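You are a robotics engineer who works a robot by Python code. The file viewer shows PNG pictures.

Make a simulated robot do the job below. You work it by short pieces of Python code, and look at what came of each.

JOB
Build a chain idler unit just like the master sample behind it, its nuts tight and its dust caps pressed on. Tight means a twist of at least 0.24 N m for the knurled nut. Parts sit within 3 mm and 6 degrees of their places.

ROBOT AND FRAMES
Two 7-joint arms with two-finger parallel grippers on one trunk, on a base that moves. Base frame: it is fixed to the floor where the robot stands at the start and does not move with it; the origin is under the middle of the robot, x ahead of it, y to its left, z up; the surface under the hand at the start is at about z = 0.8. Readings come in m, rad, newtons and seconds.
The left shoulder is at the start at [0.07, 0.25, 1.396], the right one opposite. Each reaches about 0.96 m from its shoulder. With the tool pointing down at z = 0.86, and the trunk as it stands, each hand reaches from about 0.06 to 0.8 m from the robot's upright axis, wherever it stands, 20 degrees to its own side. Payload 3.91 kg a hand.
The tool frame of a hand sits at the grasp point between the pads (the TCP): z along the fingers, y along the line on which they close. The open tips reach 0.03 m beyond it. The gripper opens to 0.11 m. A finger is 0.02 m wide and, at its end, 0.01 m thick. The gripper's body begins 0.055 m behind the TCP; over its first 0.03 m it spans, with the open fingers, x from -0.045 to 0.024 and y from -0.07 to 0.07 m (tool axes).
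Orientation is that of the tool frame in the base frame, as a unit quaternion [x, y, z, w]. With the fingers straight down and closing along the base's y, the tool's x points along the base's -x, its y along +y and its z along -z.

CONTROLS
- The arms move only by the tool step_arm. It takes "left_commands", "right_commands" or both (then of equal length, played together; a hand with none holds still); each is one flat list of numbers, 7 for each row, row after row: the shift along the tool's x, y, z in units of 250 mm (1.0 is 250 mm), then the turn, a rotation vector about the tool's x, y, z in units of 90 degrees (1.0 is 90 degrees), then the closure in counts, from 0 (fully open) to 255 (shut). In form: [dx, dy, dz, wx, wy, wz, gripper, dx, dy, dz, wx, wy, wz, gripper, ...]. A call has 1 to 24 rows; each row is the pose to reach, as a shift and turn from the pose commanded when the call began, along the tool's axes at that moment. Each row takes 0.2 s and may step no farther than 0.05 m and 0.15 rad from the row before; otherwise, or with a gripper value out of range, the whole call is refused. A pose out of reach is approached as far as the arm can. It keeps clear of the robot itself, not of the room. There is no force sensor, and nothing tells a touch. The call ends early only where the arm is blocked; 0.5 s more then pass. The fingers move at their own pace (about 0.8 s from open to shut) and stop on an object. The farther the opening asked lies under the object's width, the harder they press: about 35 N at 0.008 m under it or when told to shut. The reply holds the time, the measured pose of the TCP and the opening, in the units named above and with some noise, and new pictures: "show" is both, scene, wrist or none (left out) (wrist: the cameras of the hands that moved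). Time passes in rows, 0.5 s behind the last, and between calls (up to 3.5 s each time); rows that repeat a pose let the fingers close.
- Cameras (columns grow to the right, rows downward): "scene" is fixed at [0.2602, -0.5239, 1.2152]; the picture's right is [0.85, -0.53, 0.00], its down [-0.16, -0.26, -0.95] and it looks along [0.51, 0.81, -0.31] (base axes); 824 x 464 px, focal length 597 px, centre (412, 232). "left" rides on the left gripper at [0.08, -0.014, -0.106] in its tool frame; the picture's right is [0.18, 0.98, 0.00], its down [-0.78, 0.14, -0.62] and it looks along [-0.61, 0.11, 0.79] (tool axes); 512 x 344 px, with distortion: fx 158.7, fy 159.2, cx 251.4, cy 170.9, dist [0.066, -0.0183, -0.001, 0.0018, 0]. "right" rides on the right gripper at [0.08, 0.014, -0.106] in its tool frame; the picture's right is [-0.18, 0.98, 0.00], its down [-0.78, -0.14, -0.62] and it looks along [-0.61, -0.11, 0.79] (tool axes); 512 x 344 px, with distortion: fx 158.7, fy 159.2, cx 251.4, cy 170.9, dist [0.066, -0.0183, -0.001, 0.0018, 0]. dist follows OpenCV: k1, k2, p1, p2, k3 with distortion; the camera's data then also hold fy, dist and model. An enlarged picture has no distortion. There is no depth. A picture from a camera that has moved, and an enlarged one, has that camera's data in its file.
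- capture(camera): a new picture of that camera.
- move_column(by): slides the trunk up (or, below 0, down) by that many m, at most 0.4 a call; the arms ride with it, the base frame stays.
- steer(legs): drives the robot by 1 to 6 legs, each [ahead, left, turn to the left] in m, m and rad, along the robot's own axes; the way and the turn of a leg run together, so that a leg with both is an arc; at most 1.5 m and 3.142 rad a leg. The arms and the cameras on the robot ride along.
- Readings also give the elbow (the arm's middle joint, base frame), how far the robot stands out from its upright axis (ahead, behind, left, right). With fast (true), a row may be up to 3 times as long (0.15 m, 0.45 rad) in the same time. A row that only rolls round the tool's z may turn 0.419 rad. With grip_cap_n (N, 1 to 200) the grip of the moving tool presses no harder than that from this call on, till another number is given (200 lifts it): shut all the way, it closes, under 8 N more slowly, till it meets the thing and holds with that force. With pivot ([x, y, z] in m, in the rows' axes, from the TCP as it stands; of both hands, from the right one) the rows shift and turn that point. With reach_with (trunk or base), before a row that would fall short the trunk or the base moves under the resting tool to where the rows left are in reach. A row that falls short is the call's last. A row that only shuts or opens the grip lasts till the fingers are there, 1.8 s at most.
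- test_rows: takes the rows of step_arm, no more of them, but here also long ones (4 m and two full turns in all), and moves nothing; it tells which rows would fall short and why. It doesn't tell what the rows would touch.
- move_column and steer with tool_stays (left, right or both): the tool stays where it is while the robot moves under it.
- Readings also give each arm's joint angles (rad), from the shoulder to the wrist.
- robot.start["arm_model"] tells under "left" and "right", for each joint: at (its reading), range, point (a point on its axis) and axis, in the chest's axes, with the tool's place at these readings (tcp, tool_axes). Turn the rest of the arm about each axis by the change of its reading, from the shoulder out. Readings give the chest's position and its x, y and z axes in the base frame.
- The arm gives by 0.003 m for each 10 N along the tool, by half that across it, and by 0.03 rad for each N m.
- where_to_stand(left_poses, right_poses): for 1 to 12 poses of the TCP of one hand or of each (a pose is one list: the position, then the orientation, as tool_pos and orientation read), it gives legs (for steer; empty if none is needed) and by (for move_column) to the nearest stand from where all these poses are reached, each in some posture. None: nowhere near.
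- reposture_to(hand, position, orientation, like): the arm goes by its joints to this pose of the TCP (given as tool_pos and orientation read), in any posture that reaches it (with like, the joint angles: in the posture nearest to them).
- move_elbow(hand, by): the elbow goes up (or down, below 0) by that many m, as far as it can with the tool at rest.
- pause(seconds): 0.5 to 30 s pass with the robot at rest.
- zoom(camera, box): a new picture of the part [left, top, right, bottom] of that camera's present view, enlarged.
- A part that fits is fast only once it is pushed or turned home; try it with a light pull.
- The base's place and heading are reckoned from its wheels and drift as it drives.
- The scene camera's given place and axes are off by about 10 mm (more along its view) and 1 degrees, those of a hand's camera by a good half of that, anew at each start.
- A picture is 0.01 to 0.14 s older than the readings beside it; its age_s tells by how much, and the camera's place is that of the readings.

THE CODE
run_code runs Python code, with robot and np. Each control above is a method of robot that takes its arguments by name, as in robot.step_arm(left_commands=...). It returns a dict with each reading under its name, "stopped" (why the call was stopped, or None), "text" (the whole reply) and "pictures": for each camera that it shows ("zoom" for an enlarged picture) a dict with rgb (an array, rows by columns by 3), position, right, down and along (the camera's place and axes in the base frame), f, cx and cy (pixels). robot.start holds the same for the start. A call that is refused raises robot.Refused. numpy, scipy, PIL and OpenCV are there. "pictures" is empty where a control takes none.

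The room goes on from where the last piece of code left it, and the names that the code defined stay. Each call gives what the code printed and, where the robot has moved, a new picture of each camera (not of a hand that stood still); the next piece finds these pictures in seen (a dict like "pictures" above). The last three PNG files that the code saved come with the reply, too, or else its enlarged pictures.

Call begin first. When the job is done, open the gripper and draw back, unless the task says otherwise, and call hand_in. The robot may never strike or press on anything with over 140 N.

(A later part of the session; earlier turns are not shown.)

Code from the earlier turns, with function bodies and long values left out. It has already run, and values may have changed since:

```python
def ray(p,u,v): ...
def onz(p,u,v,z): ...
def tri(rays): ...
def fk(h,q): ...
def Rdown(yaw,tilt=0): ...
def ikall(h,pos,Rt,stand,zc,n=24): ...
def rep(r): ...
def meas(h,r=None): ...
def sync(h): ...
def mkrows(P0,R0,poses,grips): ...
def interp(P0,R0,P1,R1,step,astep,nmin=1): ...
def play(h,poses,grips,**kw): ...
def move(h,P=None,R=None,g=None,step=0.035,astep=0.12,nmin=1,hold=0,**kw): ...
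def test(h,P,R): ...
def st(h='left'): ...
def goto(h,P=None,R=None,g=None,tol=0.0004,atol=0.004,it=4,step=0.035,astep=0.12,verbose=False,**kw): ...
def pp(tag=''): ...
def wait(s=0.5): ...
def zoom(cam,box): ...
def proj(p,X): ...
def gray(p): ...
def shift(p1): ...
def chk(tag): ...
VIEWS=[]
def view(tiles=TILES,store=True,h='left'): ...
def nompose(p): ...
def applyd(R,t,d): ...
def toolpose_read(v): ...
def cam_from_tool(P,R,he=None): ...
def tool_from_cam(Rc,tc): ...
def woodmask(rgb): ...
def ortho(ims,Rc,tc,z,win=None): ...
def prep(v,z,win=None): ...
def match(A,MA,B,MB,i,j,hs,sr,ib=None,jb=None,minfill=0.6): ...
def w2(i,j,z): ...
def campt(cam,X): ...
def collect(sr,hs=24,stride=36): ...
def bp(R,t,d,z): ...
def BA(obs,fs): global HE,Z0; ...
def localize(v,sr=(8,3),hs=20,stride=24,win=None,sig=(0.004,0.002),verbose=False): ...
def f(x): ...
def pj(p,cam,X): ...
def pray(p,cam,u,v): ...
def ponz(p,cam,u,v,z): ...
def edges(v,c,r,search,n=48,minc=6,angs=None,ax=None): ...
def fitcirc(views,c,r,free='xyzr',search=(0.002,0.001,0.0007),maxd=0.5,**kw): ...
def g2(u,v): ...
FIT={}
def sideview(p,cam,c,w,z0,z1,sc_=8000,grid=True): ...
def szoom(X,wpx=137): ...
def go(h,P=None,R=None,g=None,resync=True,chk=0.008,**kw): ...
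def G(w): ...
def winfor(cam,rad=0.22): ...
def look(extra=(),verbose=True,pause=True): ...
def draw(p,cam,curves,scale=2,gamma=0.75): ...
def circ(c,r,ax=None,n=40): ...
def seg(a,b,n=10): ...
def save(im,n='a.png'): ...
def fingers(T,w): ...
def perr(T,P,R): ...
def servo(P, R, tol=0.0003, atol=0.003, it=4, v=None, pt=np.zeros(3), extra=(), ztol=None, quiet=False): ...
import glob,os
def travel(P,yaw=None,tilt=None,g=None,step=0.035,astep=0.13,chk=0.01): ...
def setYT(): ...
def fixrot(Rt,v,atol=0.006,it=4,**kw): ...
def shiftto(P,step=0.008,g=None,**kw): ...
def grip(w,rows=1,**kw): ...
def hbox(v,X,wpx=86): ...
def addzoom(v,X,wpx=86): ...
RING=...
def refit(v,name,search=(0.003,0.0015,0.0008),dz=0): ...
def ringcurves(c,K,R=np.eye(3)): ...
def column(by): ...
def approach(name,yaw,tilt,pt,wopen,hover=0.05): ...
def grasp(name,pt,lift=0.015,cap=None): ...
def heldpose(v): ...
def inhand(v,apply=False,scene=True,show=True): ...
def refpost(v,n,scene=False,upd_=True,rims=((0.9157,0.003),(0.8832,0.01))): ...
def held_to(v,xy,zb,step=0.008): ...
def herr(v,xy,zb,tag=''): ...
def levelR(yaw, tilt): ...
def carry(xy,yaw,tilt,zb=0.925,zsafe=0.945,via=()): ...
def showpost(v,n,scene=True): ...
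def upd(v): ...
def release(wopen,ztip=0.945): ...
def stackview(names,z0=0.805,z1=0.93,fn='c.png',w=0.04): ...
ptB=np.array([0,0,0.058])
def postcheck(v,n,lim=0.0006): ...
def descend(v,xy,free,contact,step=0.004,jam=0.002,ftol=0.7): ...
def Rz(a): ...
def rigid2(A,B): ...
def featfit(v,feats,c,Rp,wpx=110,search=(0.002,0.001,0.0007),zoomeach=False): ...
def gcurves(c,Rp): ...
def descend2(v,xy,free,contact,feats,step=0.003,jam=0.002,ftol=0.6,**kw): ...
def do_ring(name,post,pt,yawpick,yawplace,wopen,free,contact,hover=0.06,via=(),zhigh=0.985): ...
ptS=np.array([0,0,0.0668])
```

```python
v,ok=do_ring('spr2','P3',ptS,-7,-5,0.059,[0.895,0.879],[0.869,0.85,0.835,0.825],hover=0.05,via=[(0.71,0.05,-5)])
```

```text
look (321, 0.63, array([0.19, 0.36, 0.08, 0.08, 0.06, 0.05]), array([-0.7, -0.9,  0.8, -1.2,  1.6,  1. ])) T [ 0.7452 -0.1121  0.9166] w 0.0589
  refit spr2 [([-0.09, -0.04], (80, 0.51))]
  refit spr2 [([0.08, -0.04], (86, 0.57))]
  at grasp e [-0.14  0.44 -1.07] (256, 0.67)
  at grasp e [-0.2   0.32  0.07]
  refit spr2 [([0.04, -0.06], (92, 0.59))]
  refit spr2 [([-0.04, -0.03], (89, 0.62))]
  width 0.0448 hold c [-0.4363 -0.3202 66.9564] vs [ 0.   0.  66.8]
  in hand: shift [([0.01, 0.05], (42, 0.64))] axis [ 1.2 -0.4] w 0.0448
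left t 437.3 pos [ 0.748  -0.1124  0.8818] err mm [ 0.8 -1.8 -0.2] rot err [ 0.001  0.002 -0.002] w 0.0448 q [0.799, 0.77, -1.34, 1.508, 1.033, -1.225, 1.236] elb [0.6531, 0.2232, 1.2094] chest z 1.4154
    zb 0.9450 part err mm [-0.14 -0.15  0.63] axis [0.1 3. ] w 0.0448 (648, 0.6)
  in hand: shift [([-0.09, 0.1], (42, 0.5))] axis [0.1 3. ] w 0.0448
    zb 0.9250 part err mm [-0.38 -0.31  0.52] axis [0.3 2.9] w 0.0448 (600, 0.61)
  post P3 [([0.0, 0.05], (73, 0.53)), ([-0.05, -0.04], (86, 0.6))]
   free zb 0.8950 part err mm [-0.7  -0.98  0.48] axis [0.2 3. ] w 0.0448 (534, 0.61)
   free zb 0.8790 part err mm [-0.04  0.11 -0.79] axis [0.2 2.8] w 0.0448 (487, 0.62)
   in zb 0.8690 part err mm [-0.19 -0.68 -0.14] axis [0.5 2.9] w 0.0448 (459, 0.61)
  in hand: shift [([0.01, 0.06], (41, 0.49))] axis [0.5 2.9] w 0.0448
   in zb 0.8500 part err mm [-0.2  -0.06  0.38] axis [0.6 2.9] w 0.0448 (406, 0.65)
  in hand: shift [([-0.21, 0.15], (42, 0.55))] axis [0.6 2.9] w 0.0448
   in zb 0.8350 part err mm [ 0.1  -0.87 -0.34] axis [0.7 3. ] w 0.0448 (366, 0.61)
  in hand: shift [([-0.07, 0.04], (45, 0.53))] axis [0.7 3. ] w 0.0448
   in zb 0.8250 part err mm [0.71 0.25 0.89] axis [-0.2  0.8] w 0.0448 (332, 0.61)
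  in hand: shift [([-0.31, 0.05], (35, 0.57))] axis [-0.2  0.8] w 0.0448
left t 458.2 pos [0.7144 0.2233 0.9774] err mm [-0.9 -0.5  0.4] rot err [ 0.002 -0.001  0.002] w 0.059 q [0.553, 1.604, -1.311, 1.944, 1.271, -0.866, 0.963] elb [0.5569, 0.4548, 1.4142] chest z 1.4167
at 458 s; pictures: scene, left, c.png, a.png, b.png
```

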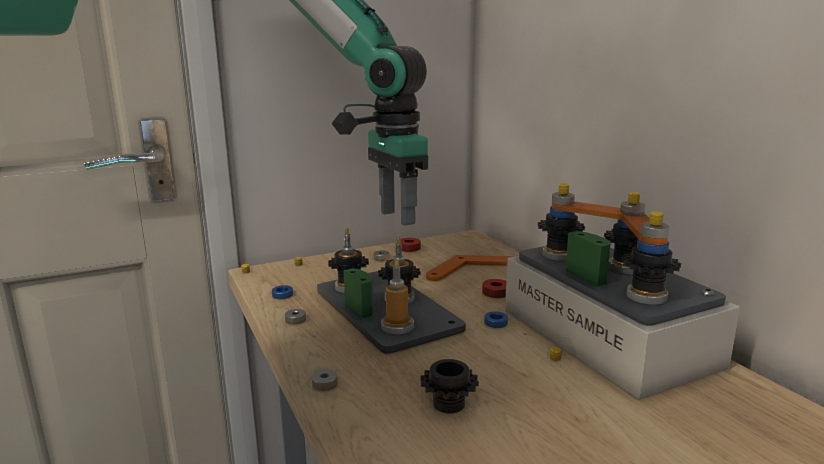

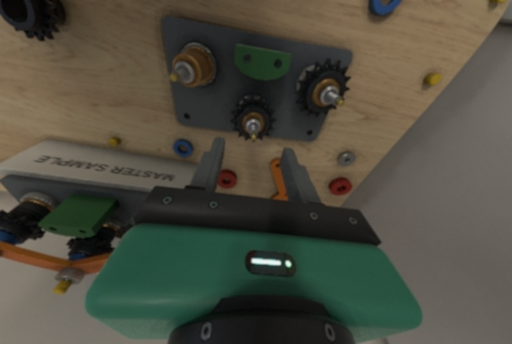

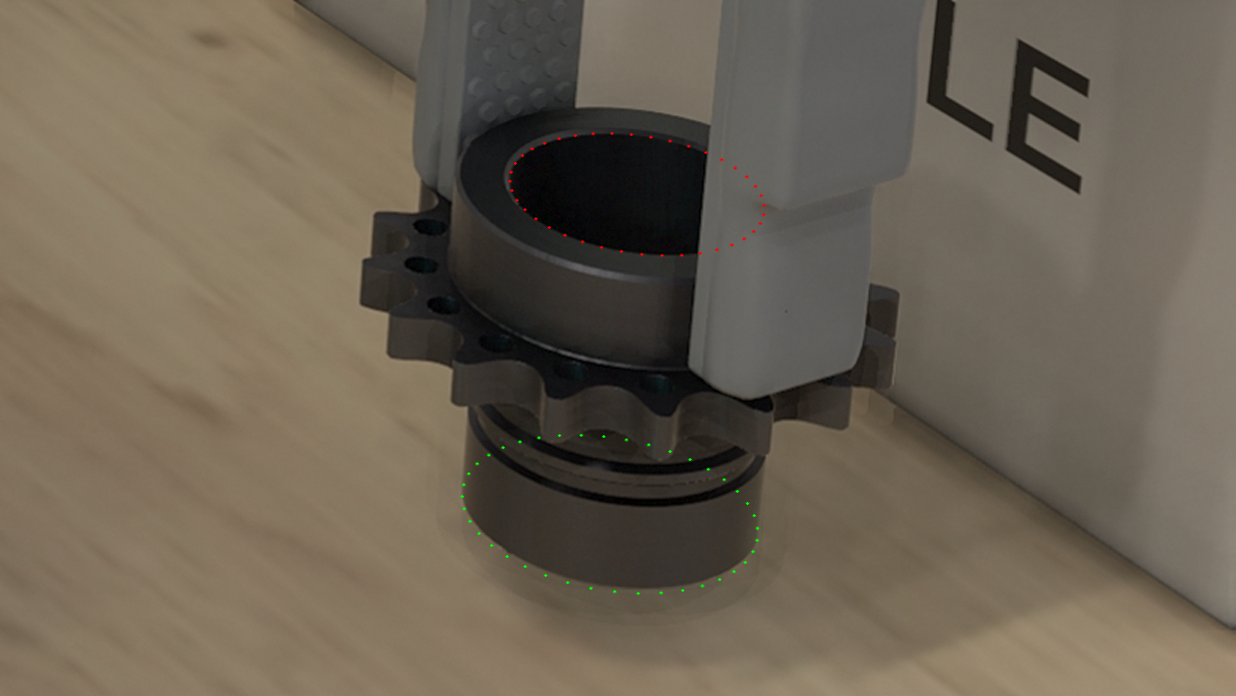

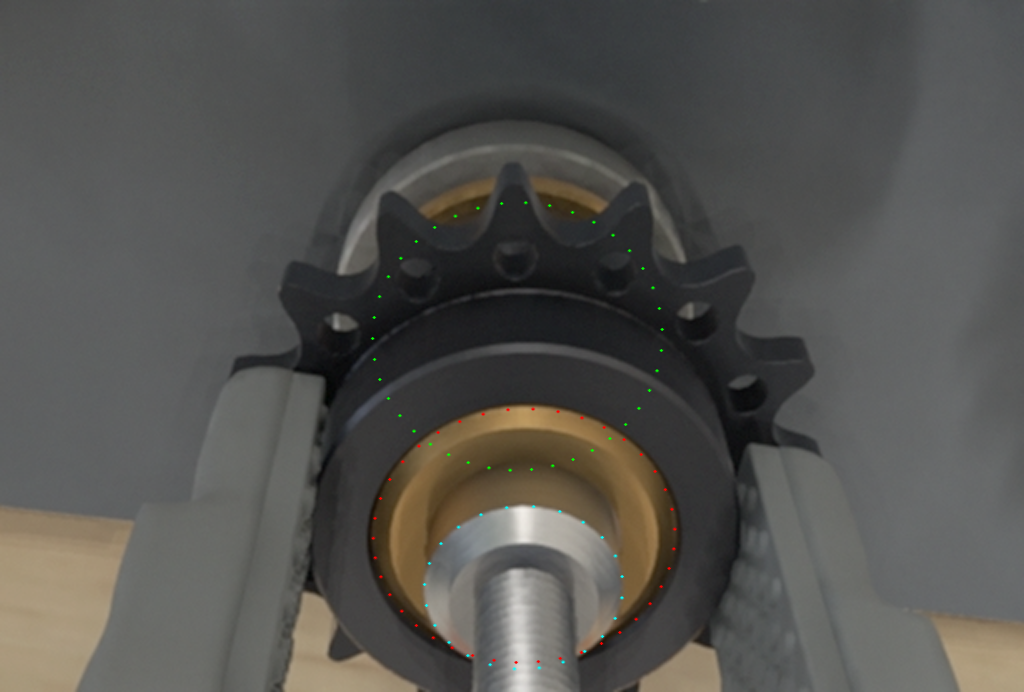

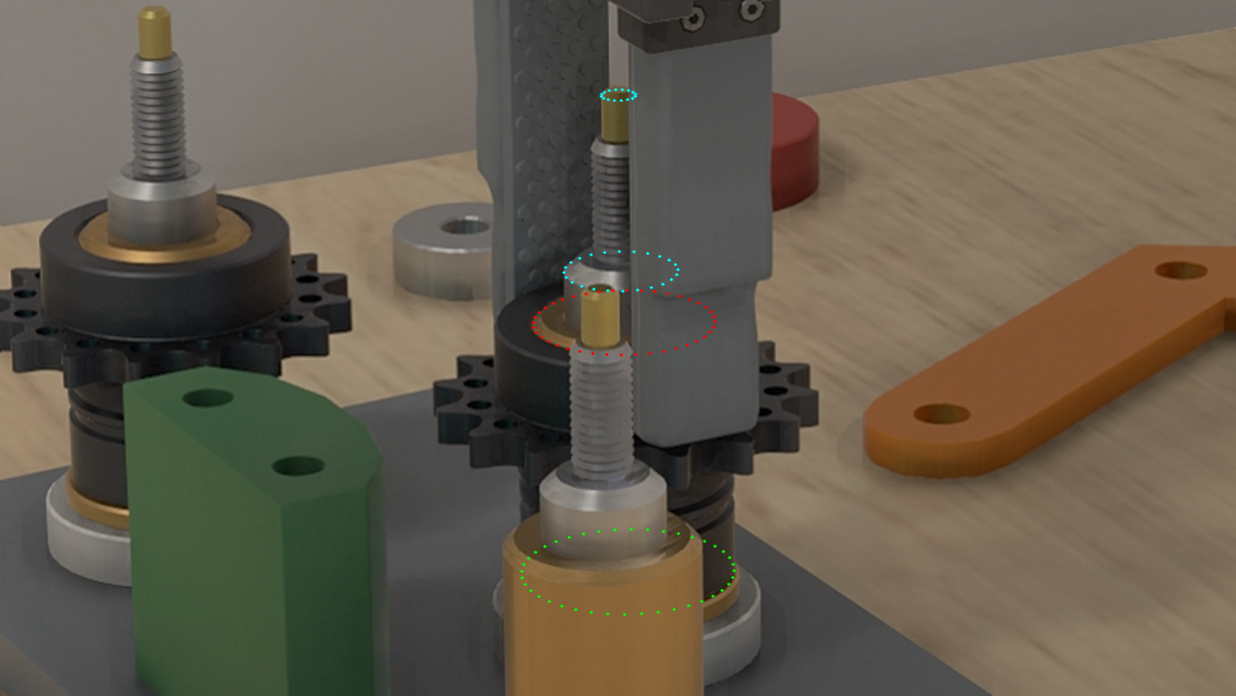

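```python
v,ok=do_ring('spr1','P1',ptS,-5,-5,0.059,[0.895,0.879],[0.869,0.85,0.835,0.825],hover=0.05)
stackview(['P1','P2','P3'],z0=0.80)
```

```text
look (474, 0.55, array([0.13, 0.2 , 0.05, 0.05, 0.05, 0.03]), array([ 0.9,  1.5, -0.7,  0.2,  0.5,  0.8])) T [ 0.6182 -0.0436  0.9171] w 0.059
  refit spr1 [([-0.08, -0.04], (82, 0.46))]
  refit spr1 [([-0.01, -0.0], (81, 0.53))]
  at grasp e [ 0.03 -1.56 -0.45] (357, 0.61)
  at grasp e [ 0.49 -0.75 -0.17]
  at grasp e [0.05 0.62 0.06]
  refit spr1 [([0.06, -0.0], (84, 0.49))]
  refit spr1 [([-0.08, 0.39], (82, 0.46))]
  width 0.0456 hold c [ 0.0793 -0.1459 67.1974] vs [ 0.   0.  66.8]
  in hand: shift [([0.03, 0.01], (38, 0.55))] axis [-0.9  0.8] w 0.0456
left t 470.6 pos [ 0.6183 -0.0435  0.8822] err mm [-1.1 -1.2 -0.2] rot err [-0.002 -0.005 -0.006] w 0.0456 q [0.651, 0.942, -1.421, 1.908, 0.834, -1.199, 1.566] elb [0.6262, 0.3018, 1.2204] chest z 1.4177
    zb 0.9450 part err mm [-1.42  0.89 -2.58] axis [-1.2  1.2] w 0.0456 (845, 0.6)
  in hand: shift [([-0.26, -0.0], (45, 0.42))] axis [-1.2  1.2] w 0.0456
    zb 0.9250 part err mm [ 0.84 -0.06  1.25] axis [-1.2  1.5] w 0.0456 (832, 0.6)
  post P1 [([0.17, 0.4], (63, 0.52)), ([-0.08, -0.14], (95, 0.66))]
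   free zb 0.8950 part err mm [-0.48 -1.39  1.59] axis [-1.1  1.4] w 0.0456 (795, 0.59)
   free zb 0.8790 part err mm [-0.24  0.22  0.64] axis [-1.1  1.4] w 0.0456 (713, 0.6)
   in zb 0.8690 part err mm [ 0.91 -0.02 -0.05] axis [1.3 0.4] w 0.0456 (656, 0.61)
  in hand: shift [([0.02, -0.04], (42, 0.48))] axis [1.3 0.4] w 0.0456
   in zb 0.8500 part err mm [ 0.59  0.64 -0.36] axis [-1.3  1.6] w 0.0456 (531, 0.62)
  in hand: shift [([-0.12, 0.06], (41, 0.46))] axis [-1.3  1.6] w 0.0456
   in zb 0.8350 part err mm [ 0.52 -0.68 -0.3 ] axis [-0.9  1. ] w 0.0456 (453, 0.59)
  in hand: shift [([-0.08, 0.02], (44, 0.5))] axis [-0.9  1. ] w 0.0456
   in zb 0.8250 part err mm [ 0.73 -0.55  0.84] axis [-1.2  1.4] w 0.0456 (400, 0.6)
  in hand: shift [([-0.37, -1.03], (36, 0.36))] axis [-1.2  1.4] w 0.0456
left t 489.9 pos [0.6631 0.1428 0.9754] err mm [ 1.8  1.2 -1.6] rot err [ 0.002 -0.002 -0.002] w 0.0595 q [0.632, 1.492, -1.375, 2.11, 1.065, -0.99, 1.264] elb [0.5759, 0.4359, 1.3788] chest z 1.4156
at 490 s; pictures: scene, left, a.png, b.png, c.png
```

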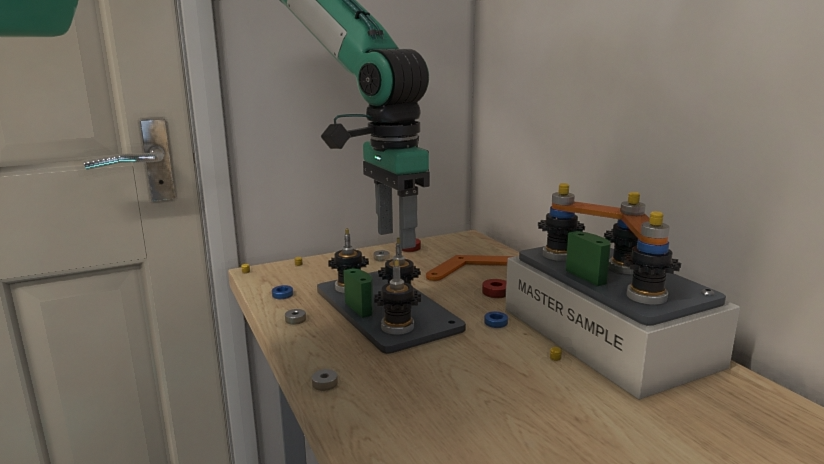

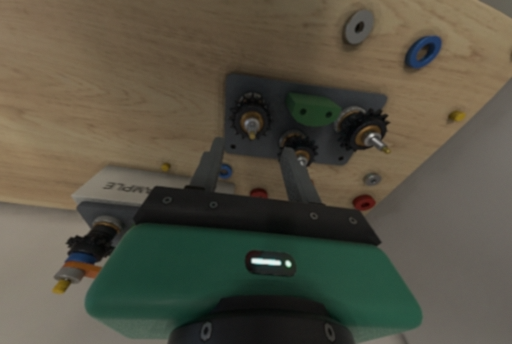

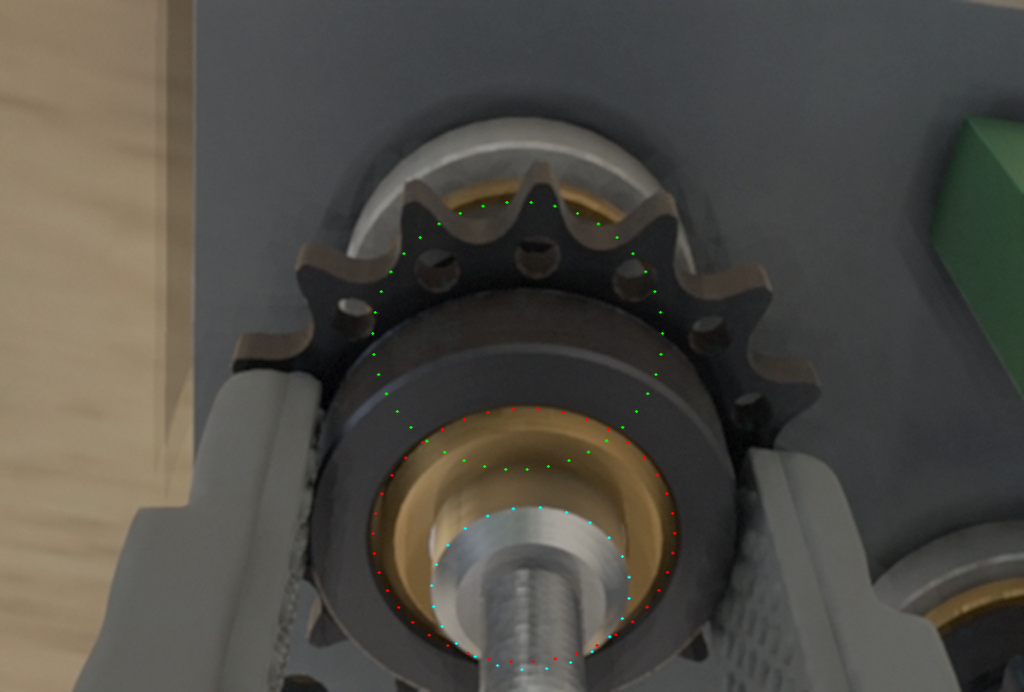

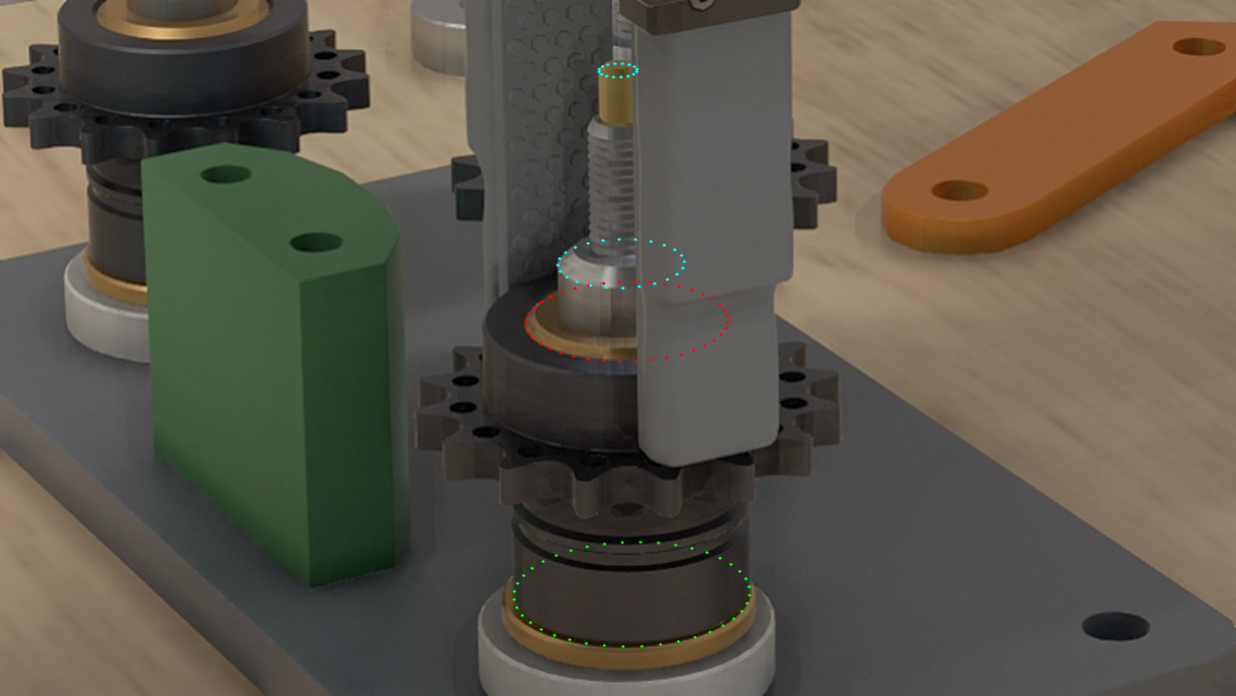

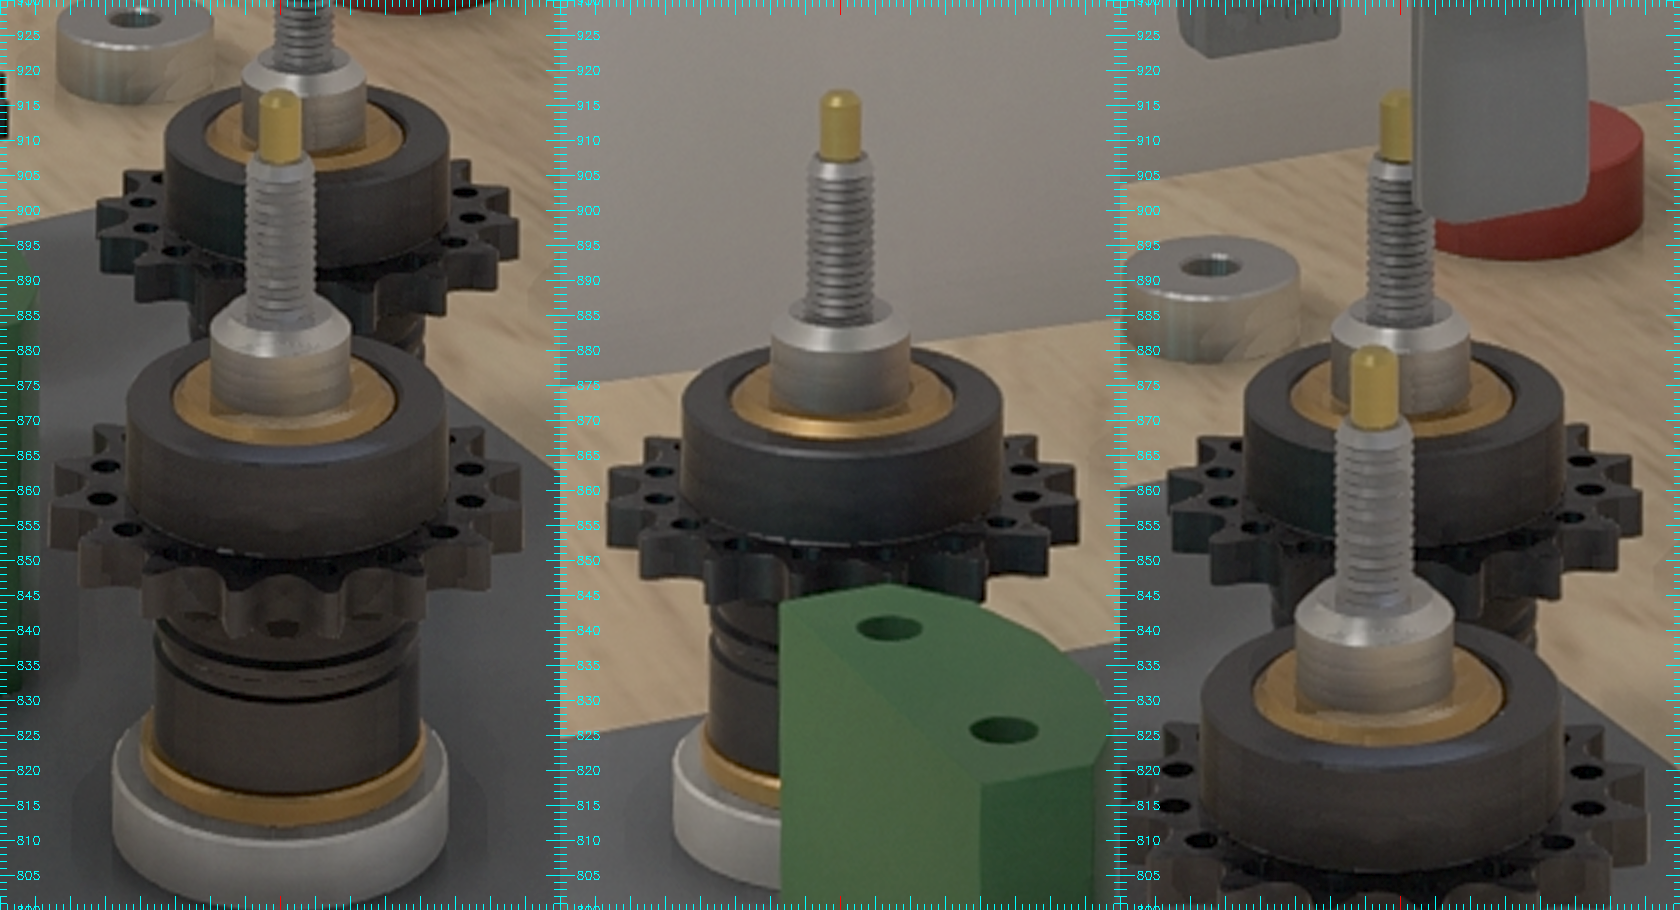

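```python
def ptfor(tilt,clear=0.0014,off=0.0):
    R=Rdown(0,tilt);tip=R@np.array([0,0,0.03]);zl=min((R@np.array([s*0.01,0,0.03]))[2] for s in(-1,1))
    return R.T@np.array([tip[0]+off,0,zl-clear])
RING['blue']['pre']=0.014
v,ok=do_ring('blue1','P2',ptfor(0),-5,-5,0.05,[0.905,0.889],[0.881,0.8742],hover=0.05,zhigh=0.975)
# box corners and wall corner from survey views
def fullproj(v):
    out=[]
    for p in v['ims'][:6]: out.append(p['rgb'])
    return np.vstack([np.hstack(out[:3]),np.hstack(out[3:6])])
save(np.clip(fullproj(VIEWS[9])*1.5,0,255).astype(np.uint8),'c.png')
```

```text
look (223, 0.65, array([0.25, 0.5 , 0.12, 0.09, 0.08, 0.08]), array([-1.3,  0.3, -0.3,  0.4,  1. ,  0.7])) T [0.5743 0.3696 0.8807] w 0.0502
  refit blue1 [([0.07, 0.18], (95, 0.79)), ([0.05, 0.17], (96, 0.89))]
  refit blue1 [([0.01, 0.06], (90, 0.86)), ([0.02, 0.02], (94, 0.93))]
  at grasp e [-0.09  0.11  0.5 ] (169, 0.63)
  refit blue1 [([0.03, 0.04], (90, 0.86)), ([0.01, -0.0], (92, 0.9))]
  refit blue1 [([0.35, -0.23], (90, 0.79)), ([0.32, -0.37], (96, 0.73))]
  width 0.0342 hold c [-0.509  -0.1397 31.6769] vs [ 0.   0.  31.4]
  in hand: shift [([0.02, 0.03], (48, 0.69)), ([-0.04, -0.04], (48, 0.73))] axis [ 0.1 -0.1] w 0.0342
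left t 499.6 pos [0.5724 0.3724 0.847 ] err mm [-0.5  1.4  0.7] rot err [0.    0.003 0.002] w 0.0342 q [0.424, 1.581, -1.82, 1.798, 0.707, -0.276, 1.384] elb [0.5506, 0.4554, 1.3958] chest z 1.4126
  rot err [ 3.8 -5.5 -0.9]
  rot err [ 3.6 -5.8 -0.8]
    zb 0.9450 part err mm [0.78 0.11 0.77] axis [0.3 3.6] w 0.0342 (521, 0.61)
  in hand: shift [([0.05, -0.01], (48, 0.75)), ([0.0, -0.01], (48, 0.79))] axis [0.3 3.6] w 0.0342
    zb 0.9250 part err mm [-0.57 -0.08 -1.46] axis [0.5 3.7] w 0.0342 (484, 0.58)
  post P2 [([-0.4, -0.71], (53, 0.43)), ([-0.1, 0.03], (80, 0.72))]
   free zb 0.9050 part err mm [-0.68 -0.13  0.59] axis [0.6 3.6] w 0.0342 (421, 0.59)
   free zb 0.8890 part err mm [-0.58 -0.25 -0.08] axis [0.4 3.8] w 0.0342 (362, 0.6)
   in zb 0.8810 part err mm [0.46 0.34 0.22] axis [1.6 4.4] w 0.0342 (331, 0.61)
  in hand: shift [([-0.09, -0.0], (41, 0.46)), ([0.01, 0.03], (45, 0.69))] axis [1.6 4.4] w 0.0342
   in zb 0.8742 part err mm [0.42 0.33 0.48] axis [1.1 4.7] w 0.0342 (313, 0.57)
  in hand: shift [([0.04, 0.03], (41, 0.37)), ([0.01, 0.0], (43, 0.65))] axis [1.1 4.7] w 0.0342
left t 515.9 pos [0.6716 0.3118 0.9787] err mm [1.6 0.7 1.7] rot err [-0.001  0.002 -0.001] w 0.0503 q [0.471, 1.775, -1.442, 1.958, 1.353, -0.614, 0.808] elb [0.5233, 0.469, 1.4721] chest z 1.4165
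at 516 s; pictures: scene, left, a.png, b.png, c.png
```

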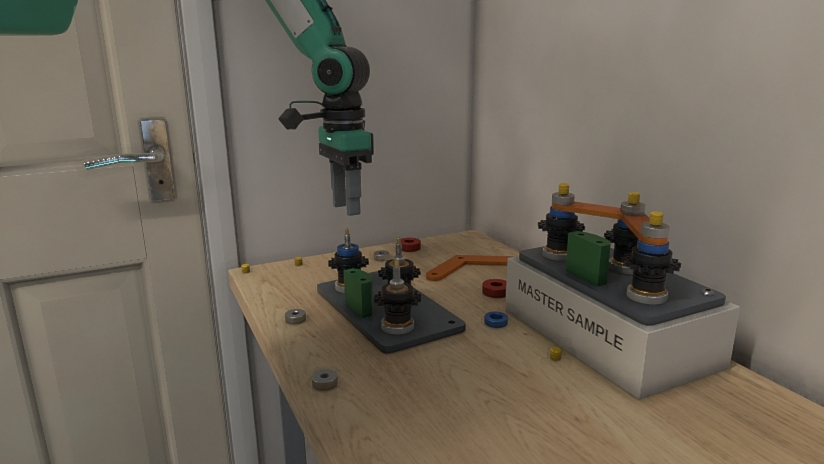

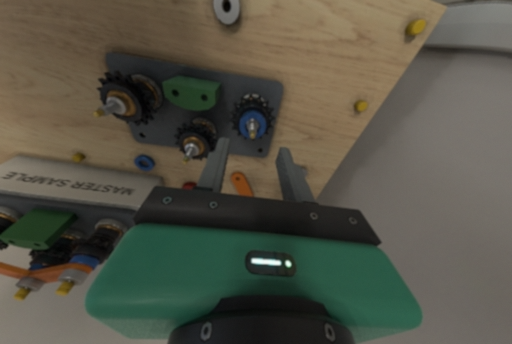

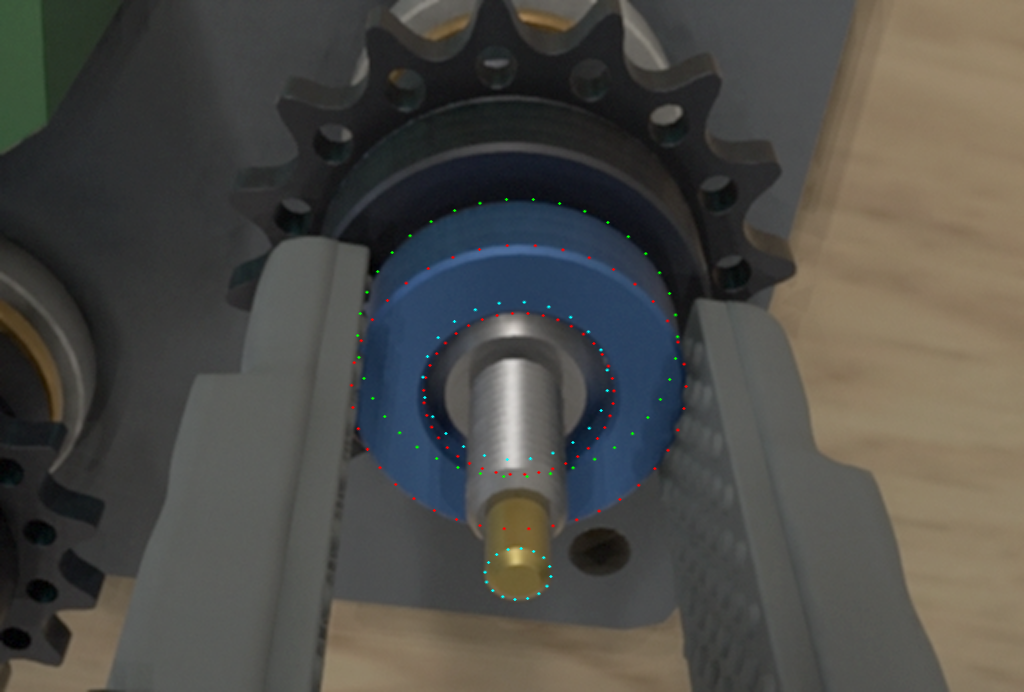

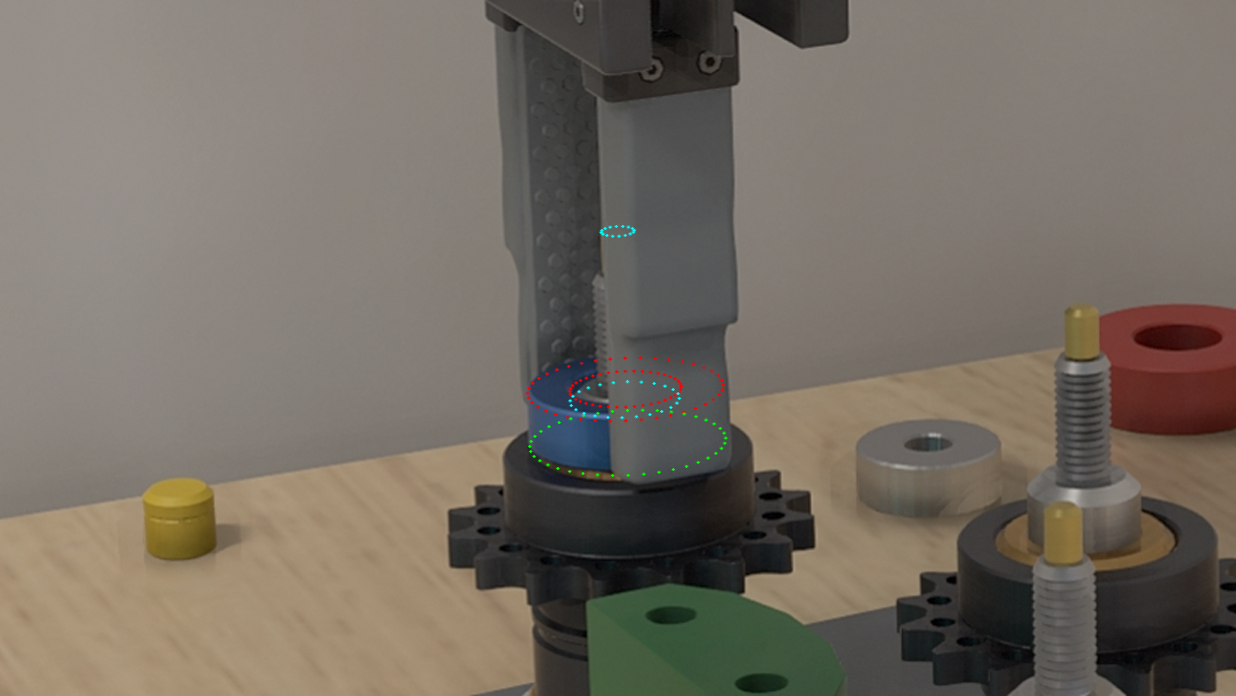

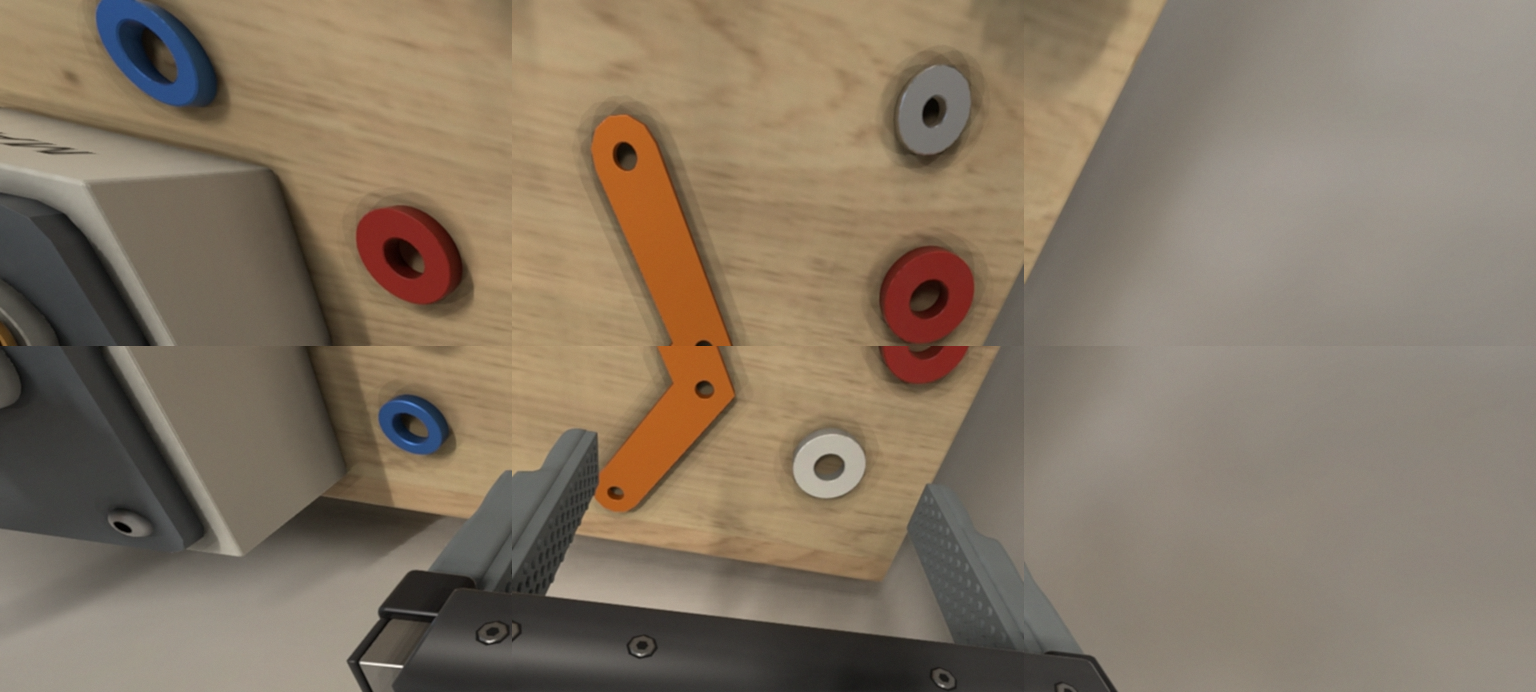

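```python
pt=ptfor(10,off=-0.001);print(pt)
Rt=Rdown(-7,10)
travel(np.r_[FIT['blue2'][:2],0.95]-Rt@pt,-7,10,g=G(0.05))
v=approach('blue2',-7,10,pt,0.05,hover=0.04);st()
save(zoom('scene',[380,130,640,350])['rgb'],'a.png')
```

```text
[0.0015 0.     0.0329]
  look (228, 0.57, array([0.33, 0.38, 0.17, 0.06, 0.1 , 0.06]), array([ 0.5,  0.9,  1. , -0.9, -0.1,  0.2])) T [0.8008 0.0926 0.8737] w 0.0503
  refit blue2 [([-0.1, -0.0], (92, 0.66)), ([-0.01, -0.02], (96, 0.89))]
left t 520.2 pos [0.8027 0.0925 0.8736] err mm [ 1.8  0.  -0. ] rot err [-0.002  0.002  0.001] w 0.0503 q [0.581, 1.148, -1.25, 1.602, 0.946, -0.913, 1.098] elb [0.6145, 0.3653, 1.2696] chest z 1.417
at 520 s; pictures: scene, left, a.png
```

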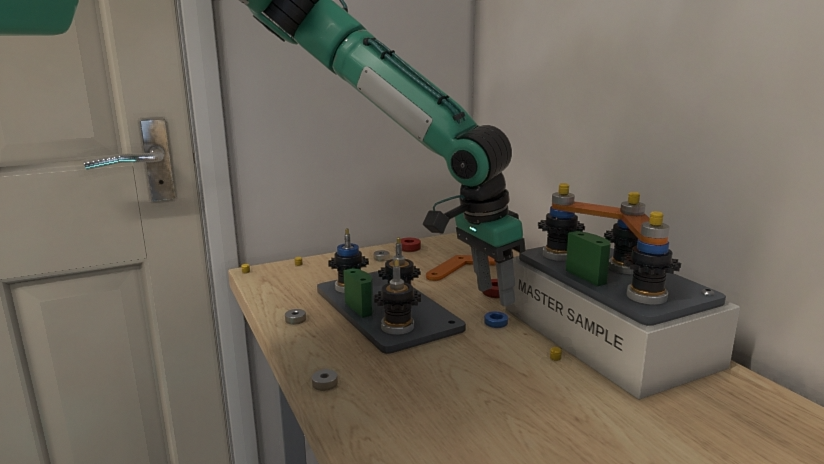

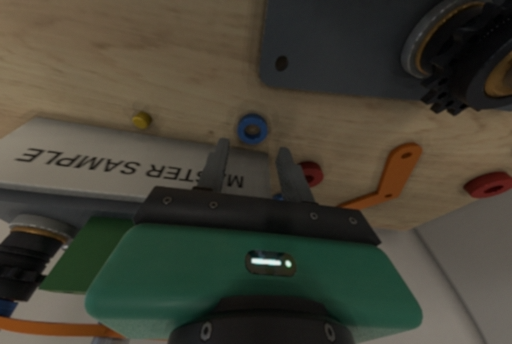

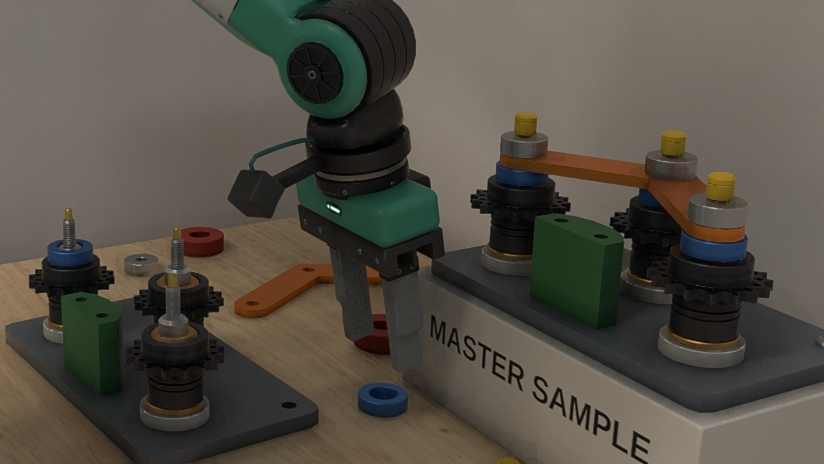

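```python
v=grasp('blue2',pt);st();os.replace('b.png','c.png')
v=carry(FIT['P1'][:2],-7,10);postcheck(v,'P1')
v,ok=descend(v,FIT['P1'][:2],[0.905,0.889],[0.881,0.8742]);showpost(v,'P1')
if ok: release(0.05)
st()
```

```text
refit blue2 [([0.05, -0.04], (92, 0.64)), ([0.08, -0.06], (96, 0.82))]
  at grasp e [0.18 0.21 0.43] (183, 0.59)
  refit blue2 [([-0.03, 0.02], (92, 0.59)), ([0.02, 0.01], (93, 0.67))]
  refit blue2 [([0.18, -0.43], (90, 0.62)), ([0.07, -0.52], (84, 0.52))]
  width 0.0322 hold c [ 2.165  -0.2723 33.1511] vs [ 1.5295  0.     32.9152]
  in hand: shift [([-0.07, 0.11], (39, 0.51)), ([-0.08, -0.08], (43, 0.47))] axis [ 0.3 -0.3] w 0.0322
left t 526.3 pos [0.804  0.0898 0.8471] err mm [ 1.5 -0.8 -0.8] rot err [ 0.004 -0.007  0.001] w 0.0322 q [0.585, 1.107, -1.285, 1.539, 0.922, -0.874, 1.107] elb [0.6197, 0.3548, 1.257] chest z 1.415
    zb 0.9450 part err mm [-1.46 -0.72  1.24] axis [-0.3  0.9] w 0.0322 (686, 0.61)
  in hand: shift [([-0.1, 0.05], (44, 0.55)), ([-0.08, -0.01], (39, 0.64))] axis [-0.3  0.9] w 0.0322
    zb 0.9250 part err mm [ 0.72  0.53 -0.39] axis [-0.2  1.1] w 0.0322 (592, 0.65)
  post P1 [([0.45, 0.3], (60, 0.47)), ([-0.03, -0.12], (91, 0.75))]
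   free zb 0.9050 part err mm [ 1.16  0.27 -0.76] axis [-0.  1.] w 0.0322 (522, 0.65)
   free zb 0.8890 part err mm [ 0.39 -0.08 -0.44] axis [0.  0.9] w 0.0322 (484, 0.62)
   in zb 0.8810 part err mm [-0.37 -0.24 -0.76] axis [-0.5  1.5] w 0.0322 (445, 0.59)
  in hand: shift [([-0.09, -0.11], (42, 0.5)), ([-0.12, -0.09], (40, 0.65))] axis [-0.5  1.5] w 0.0322
   in zb 0.8742 part err mm [-0.33  0.    0.58] axis [-2.9  2.2] w 0.0322 (426, 0.59)
  in hand: shift [([-0.15, -0.15], (43, 0.4)), ([-0.14, -0.08], (41, 0.56))] axis [-2.9  2.2] w 0.0322
left t 540.1 pos [0.6573 0.1427 0.9754] err mm [-0.4  0.7 -1.6] rot err [ 0.002 -0.005  0.007] w 0.0504 q [0.518, 1.517, -1.335, 2.203, 0.749, -0.948, 1.468] elb [0.5679, 0.4441, 1.3806] chest z 1.4137
at 540 s; pictures: scene, left, c.png, a.png, b.png
```

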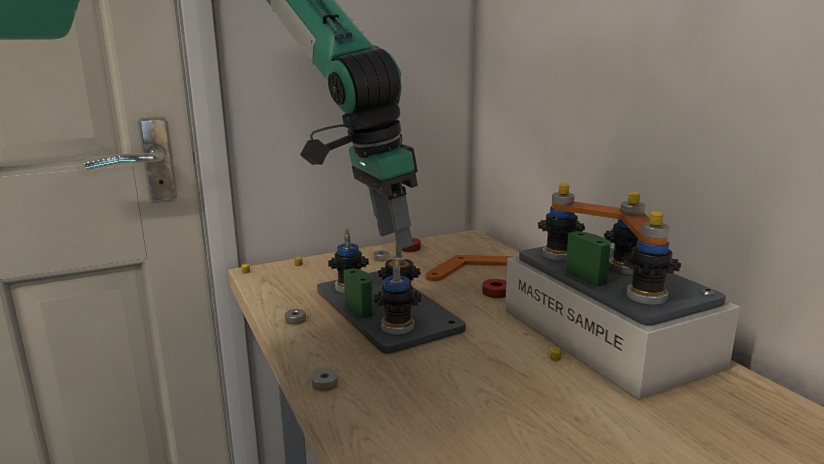

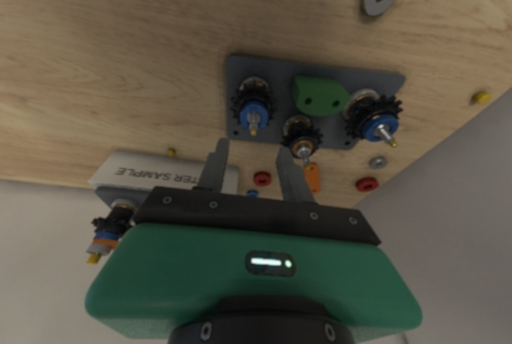

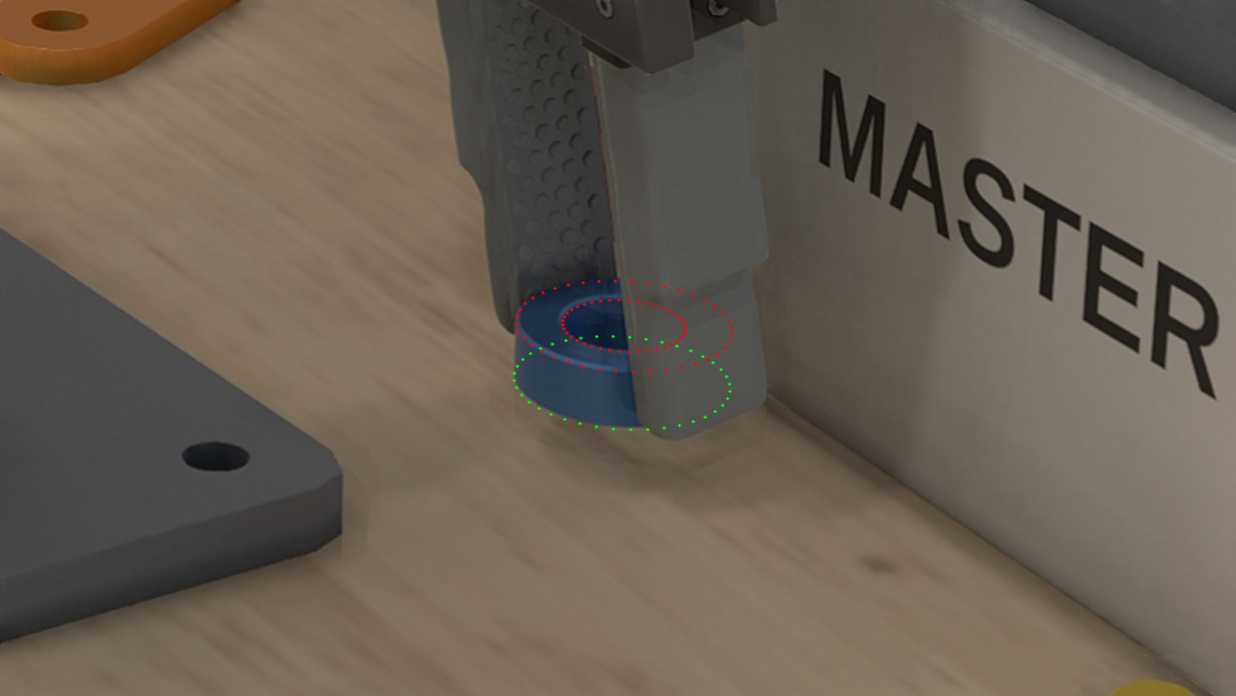

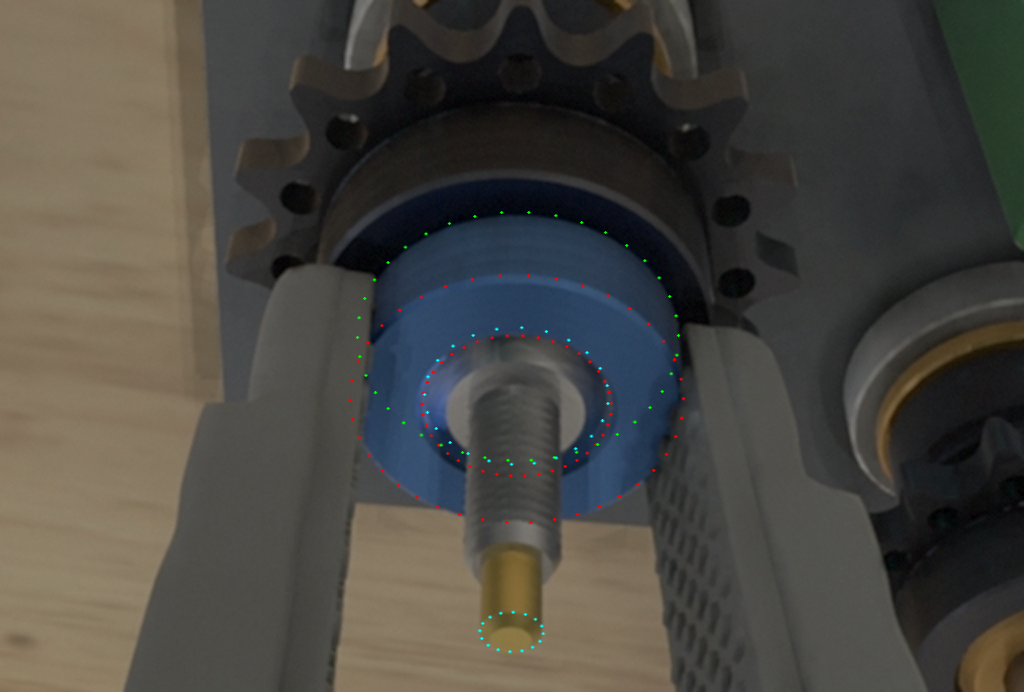

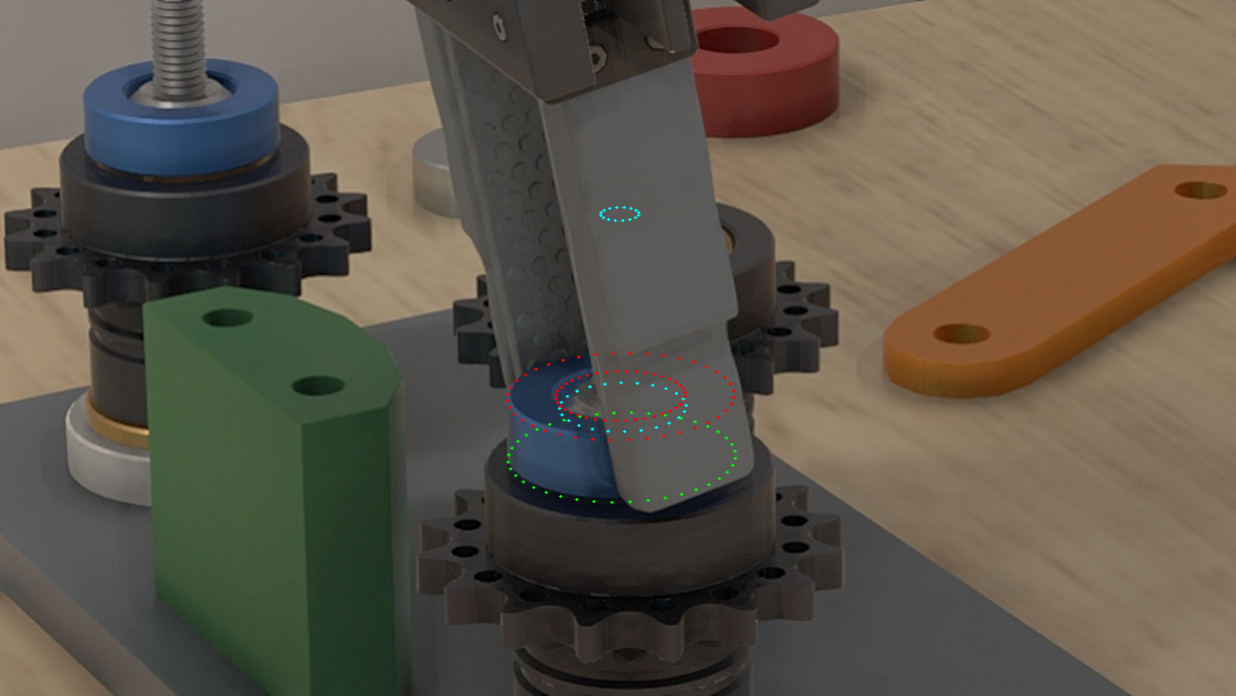

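```python
travel([0.82,0.27,0.985],-62,18,g=G(0.048));st()
column(-0.11)
pt=ptfor(18,off=-0.003);print(pt);Rt=Rdown(-62,18)
travel(np.r_[FIT['blue3'][:2]+[-0.02,0.04],0.93]-Rt@pt,-62,18);st()
travel(np.r_[FIT['blue3'][:2],0.91]-Rt@pt,-62,18,step=0.015);st()
v=approach('blue3',-62,18,pt,0.048,hover=0.06);st()
save(zoom('scene',[420,110,680,330])['rgb'],'a.png')
save(np.clip(fullproj(v)*1.4,0,255).astype(np.uint8),'b.png')
```

```text
left t 542.3 pos [0.8202 0.2696 0.9861] err mm [ 0.1 -0.2  0.4] rot err [-0.003  0.001  0.005] w 0.0483 q [0.518, 1.628, -1.271, 1.625, 1.876, -0.552, -0.714] elb [0.5537, 0.4546, 1.42] chest z 1.4137
column None [0.1333, -0.0432, 1.3085] [0.5166, 0.4738, 1.3727]
[0.0042 0.     0.0333]
left t 546.1 pos [0.939  0.2009 0.9629] err mm [ 0.3 -0.1 -0. ] rot err [ 0.003 -0.    -0.004] w 0.0483 q [0.719, 1.415, -1.009, 1.396, 1.686, -1.005, -0.62] elb [0.5935, 0.4196, 1.256] chest z 1.3085
left t 547.5 pos [0.9565 0.1602 0.943 ] err mm [-0.7 -0.4 -0. ] rot err [ 0.003 -0.002 -0.003] w 0.0483 q [0.756, 1.3, -1.004, 1.326, 1.6, -1.031, -0.578] elb [0.6122, 0.3913, 1.2252] chest z 1.3093
  look (194, 0.61, array([0.31, 0.29, 0.14, 0.06, 0.07, 0.05]), array([ 0.3, -1.6, -1.4, -0.1,  0.8,  0.6])) T [0.9564 0.1606 0.8919] w 0.0483
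  refit blue3 [([0.01, -0.05], (123, 0.78)), ([-0.01, 0.02], (112, 0.88))]
left t 549.2 pos [0.9568 0.1595 0.8913] err mm [ 0.3 -1.  -0.6] rot err [ 0.002  0.001 -0.002] w 0.0483 q [0.7, 1.237, -1.012, 1.248, 1.597, -0.958, -0.623] elb [0.6193, 0.3797, 1.203] chest z 1.3093
at 549 s; pictures: scene, right, left, a.png, b.png
```

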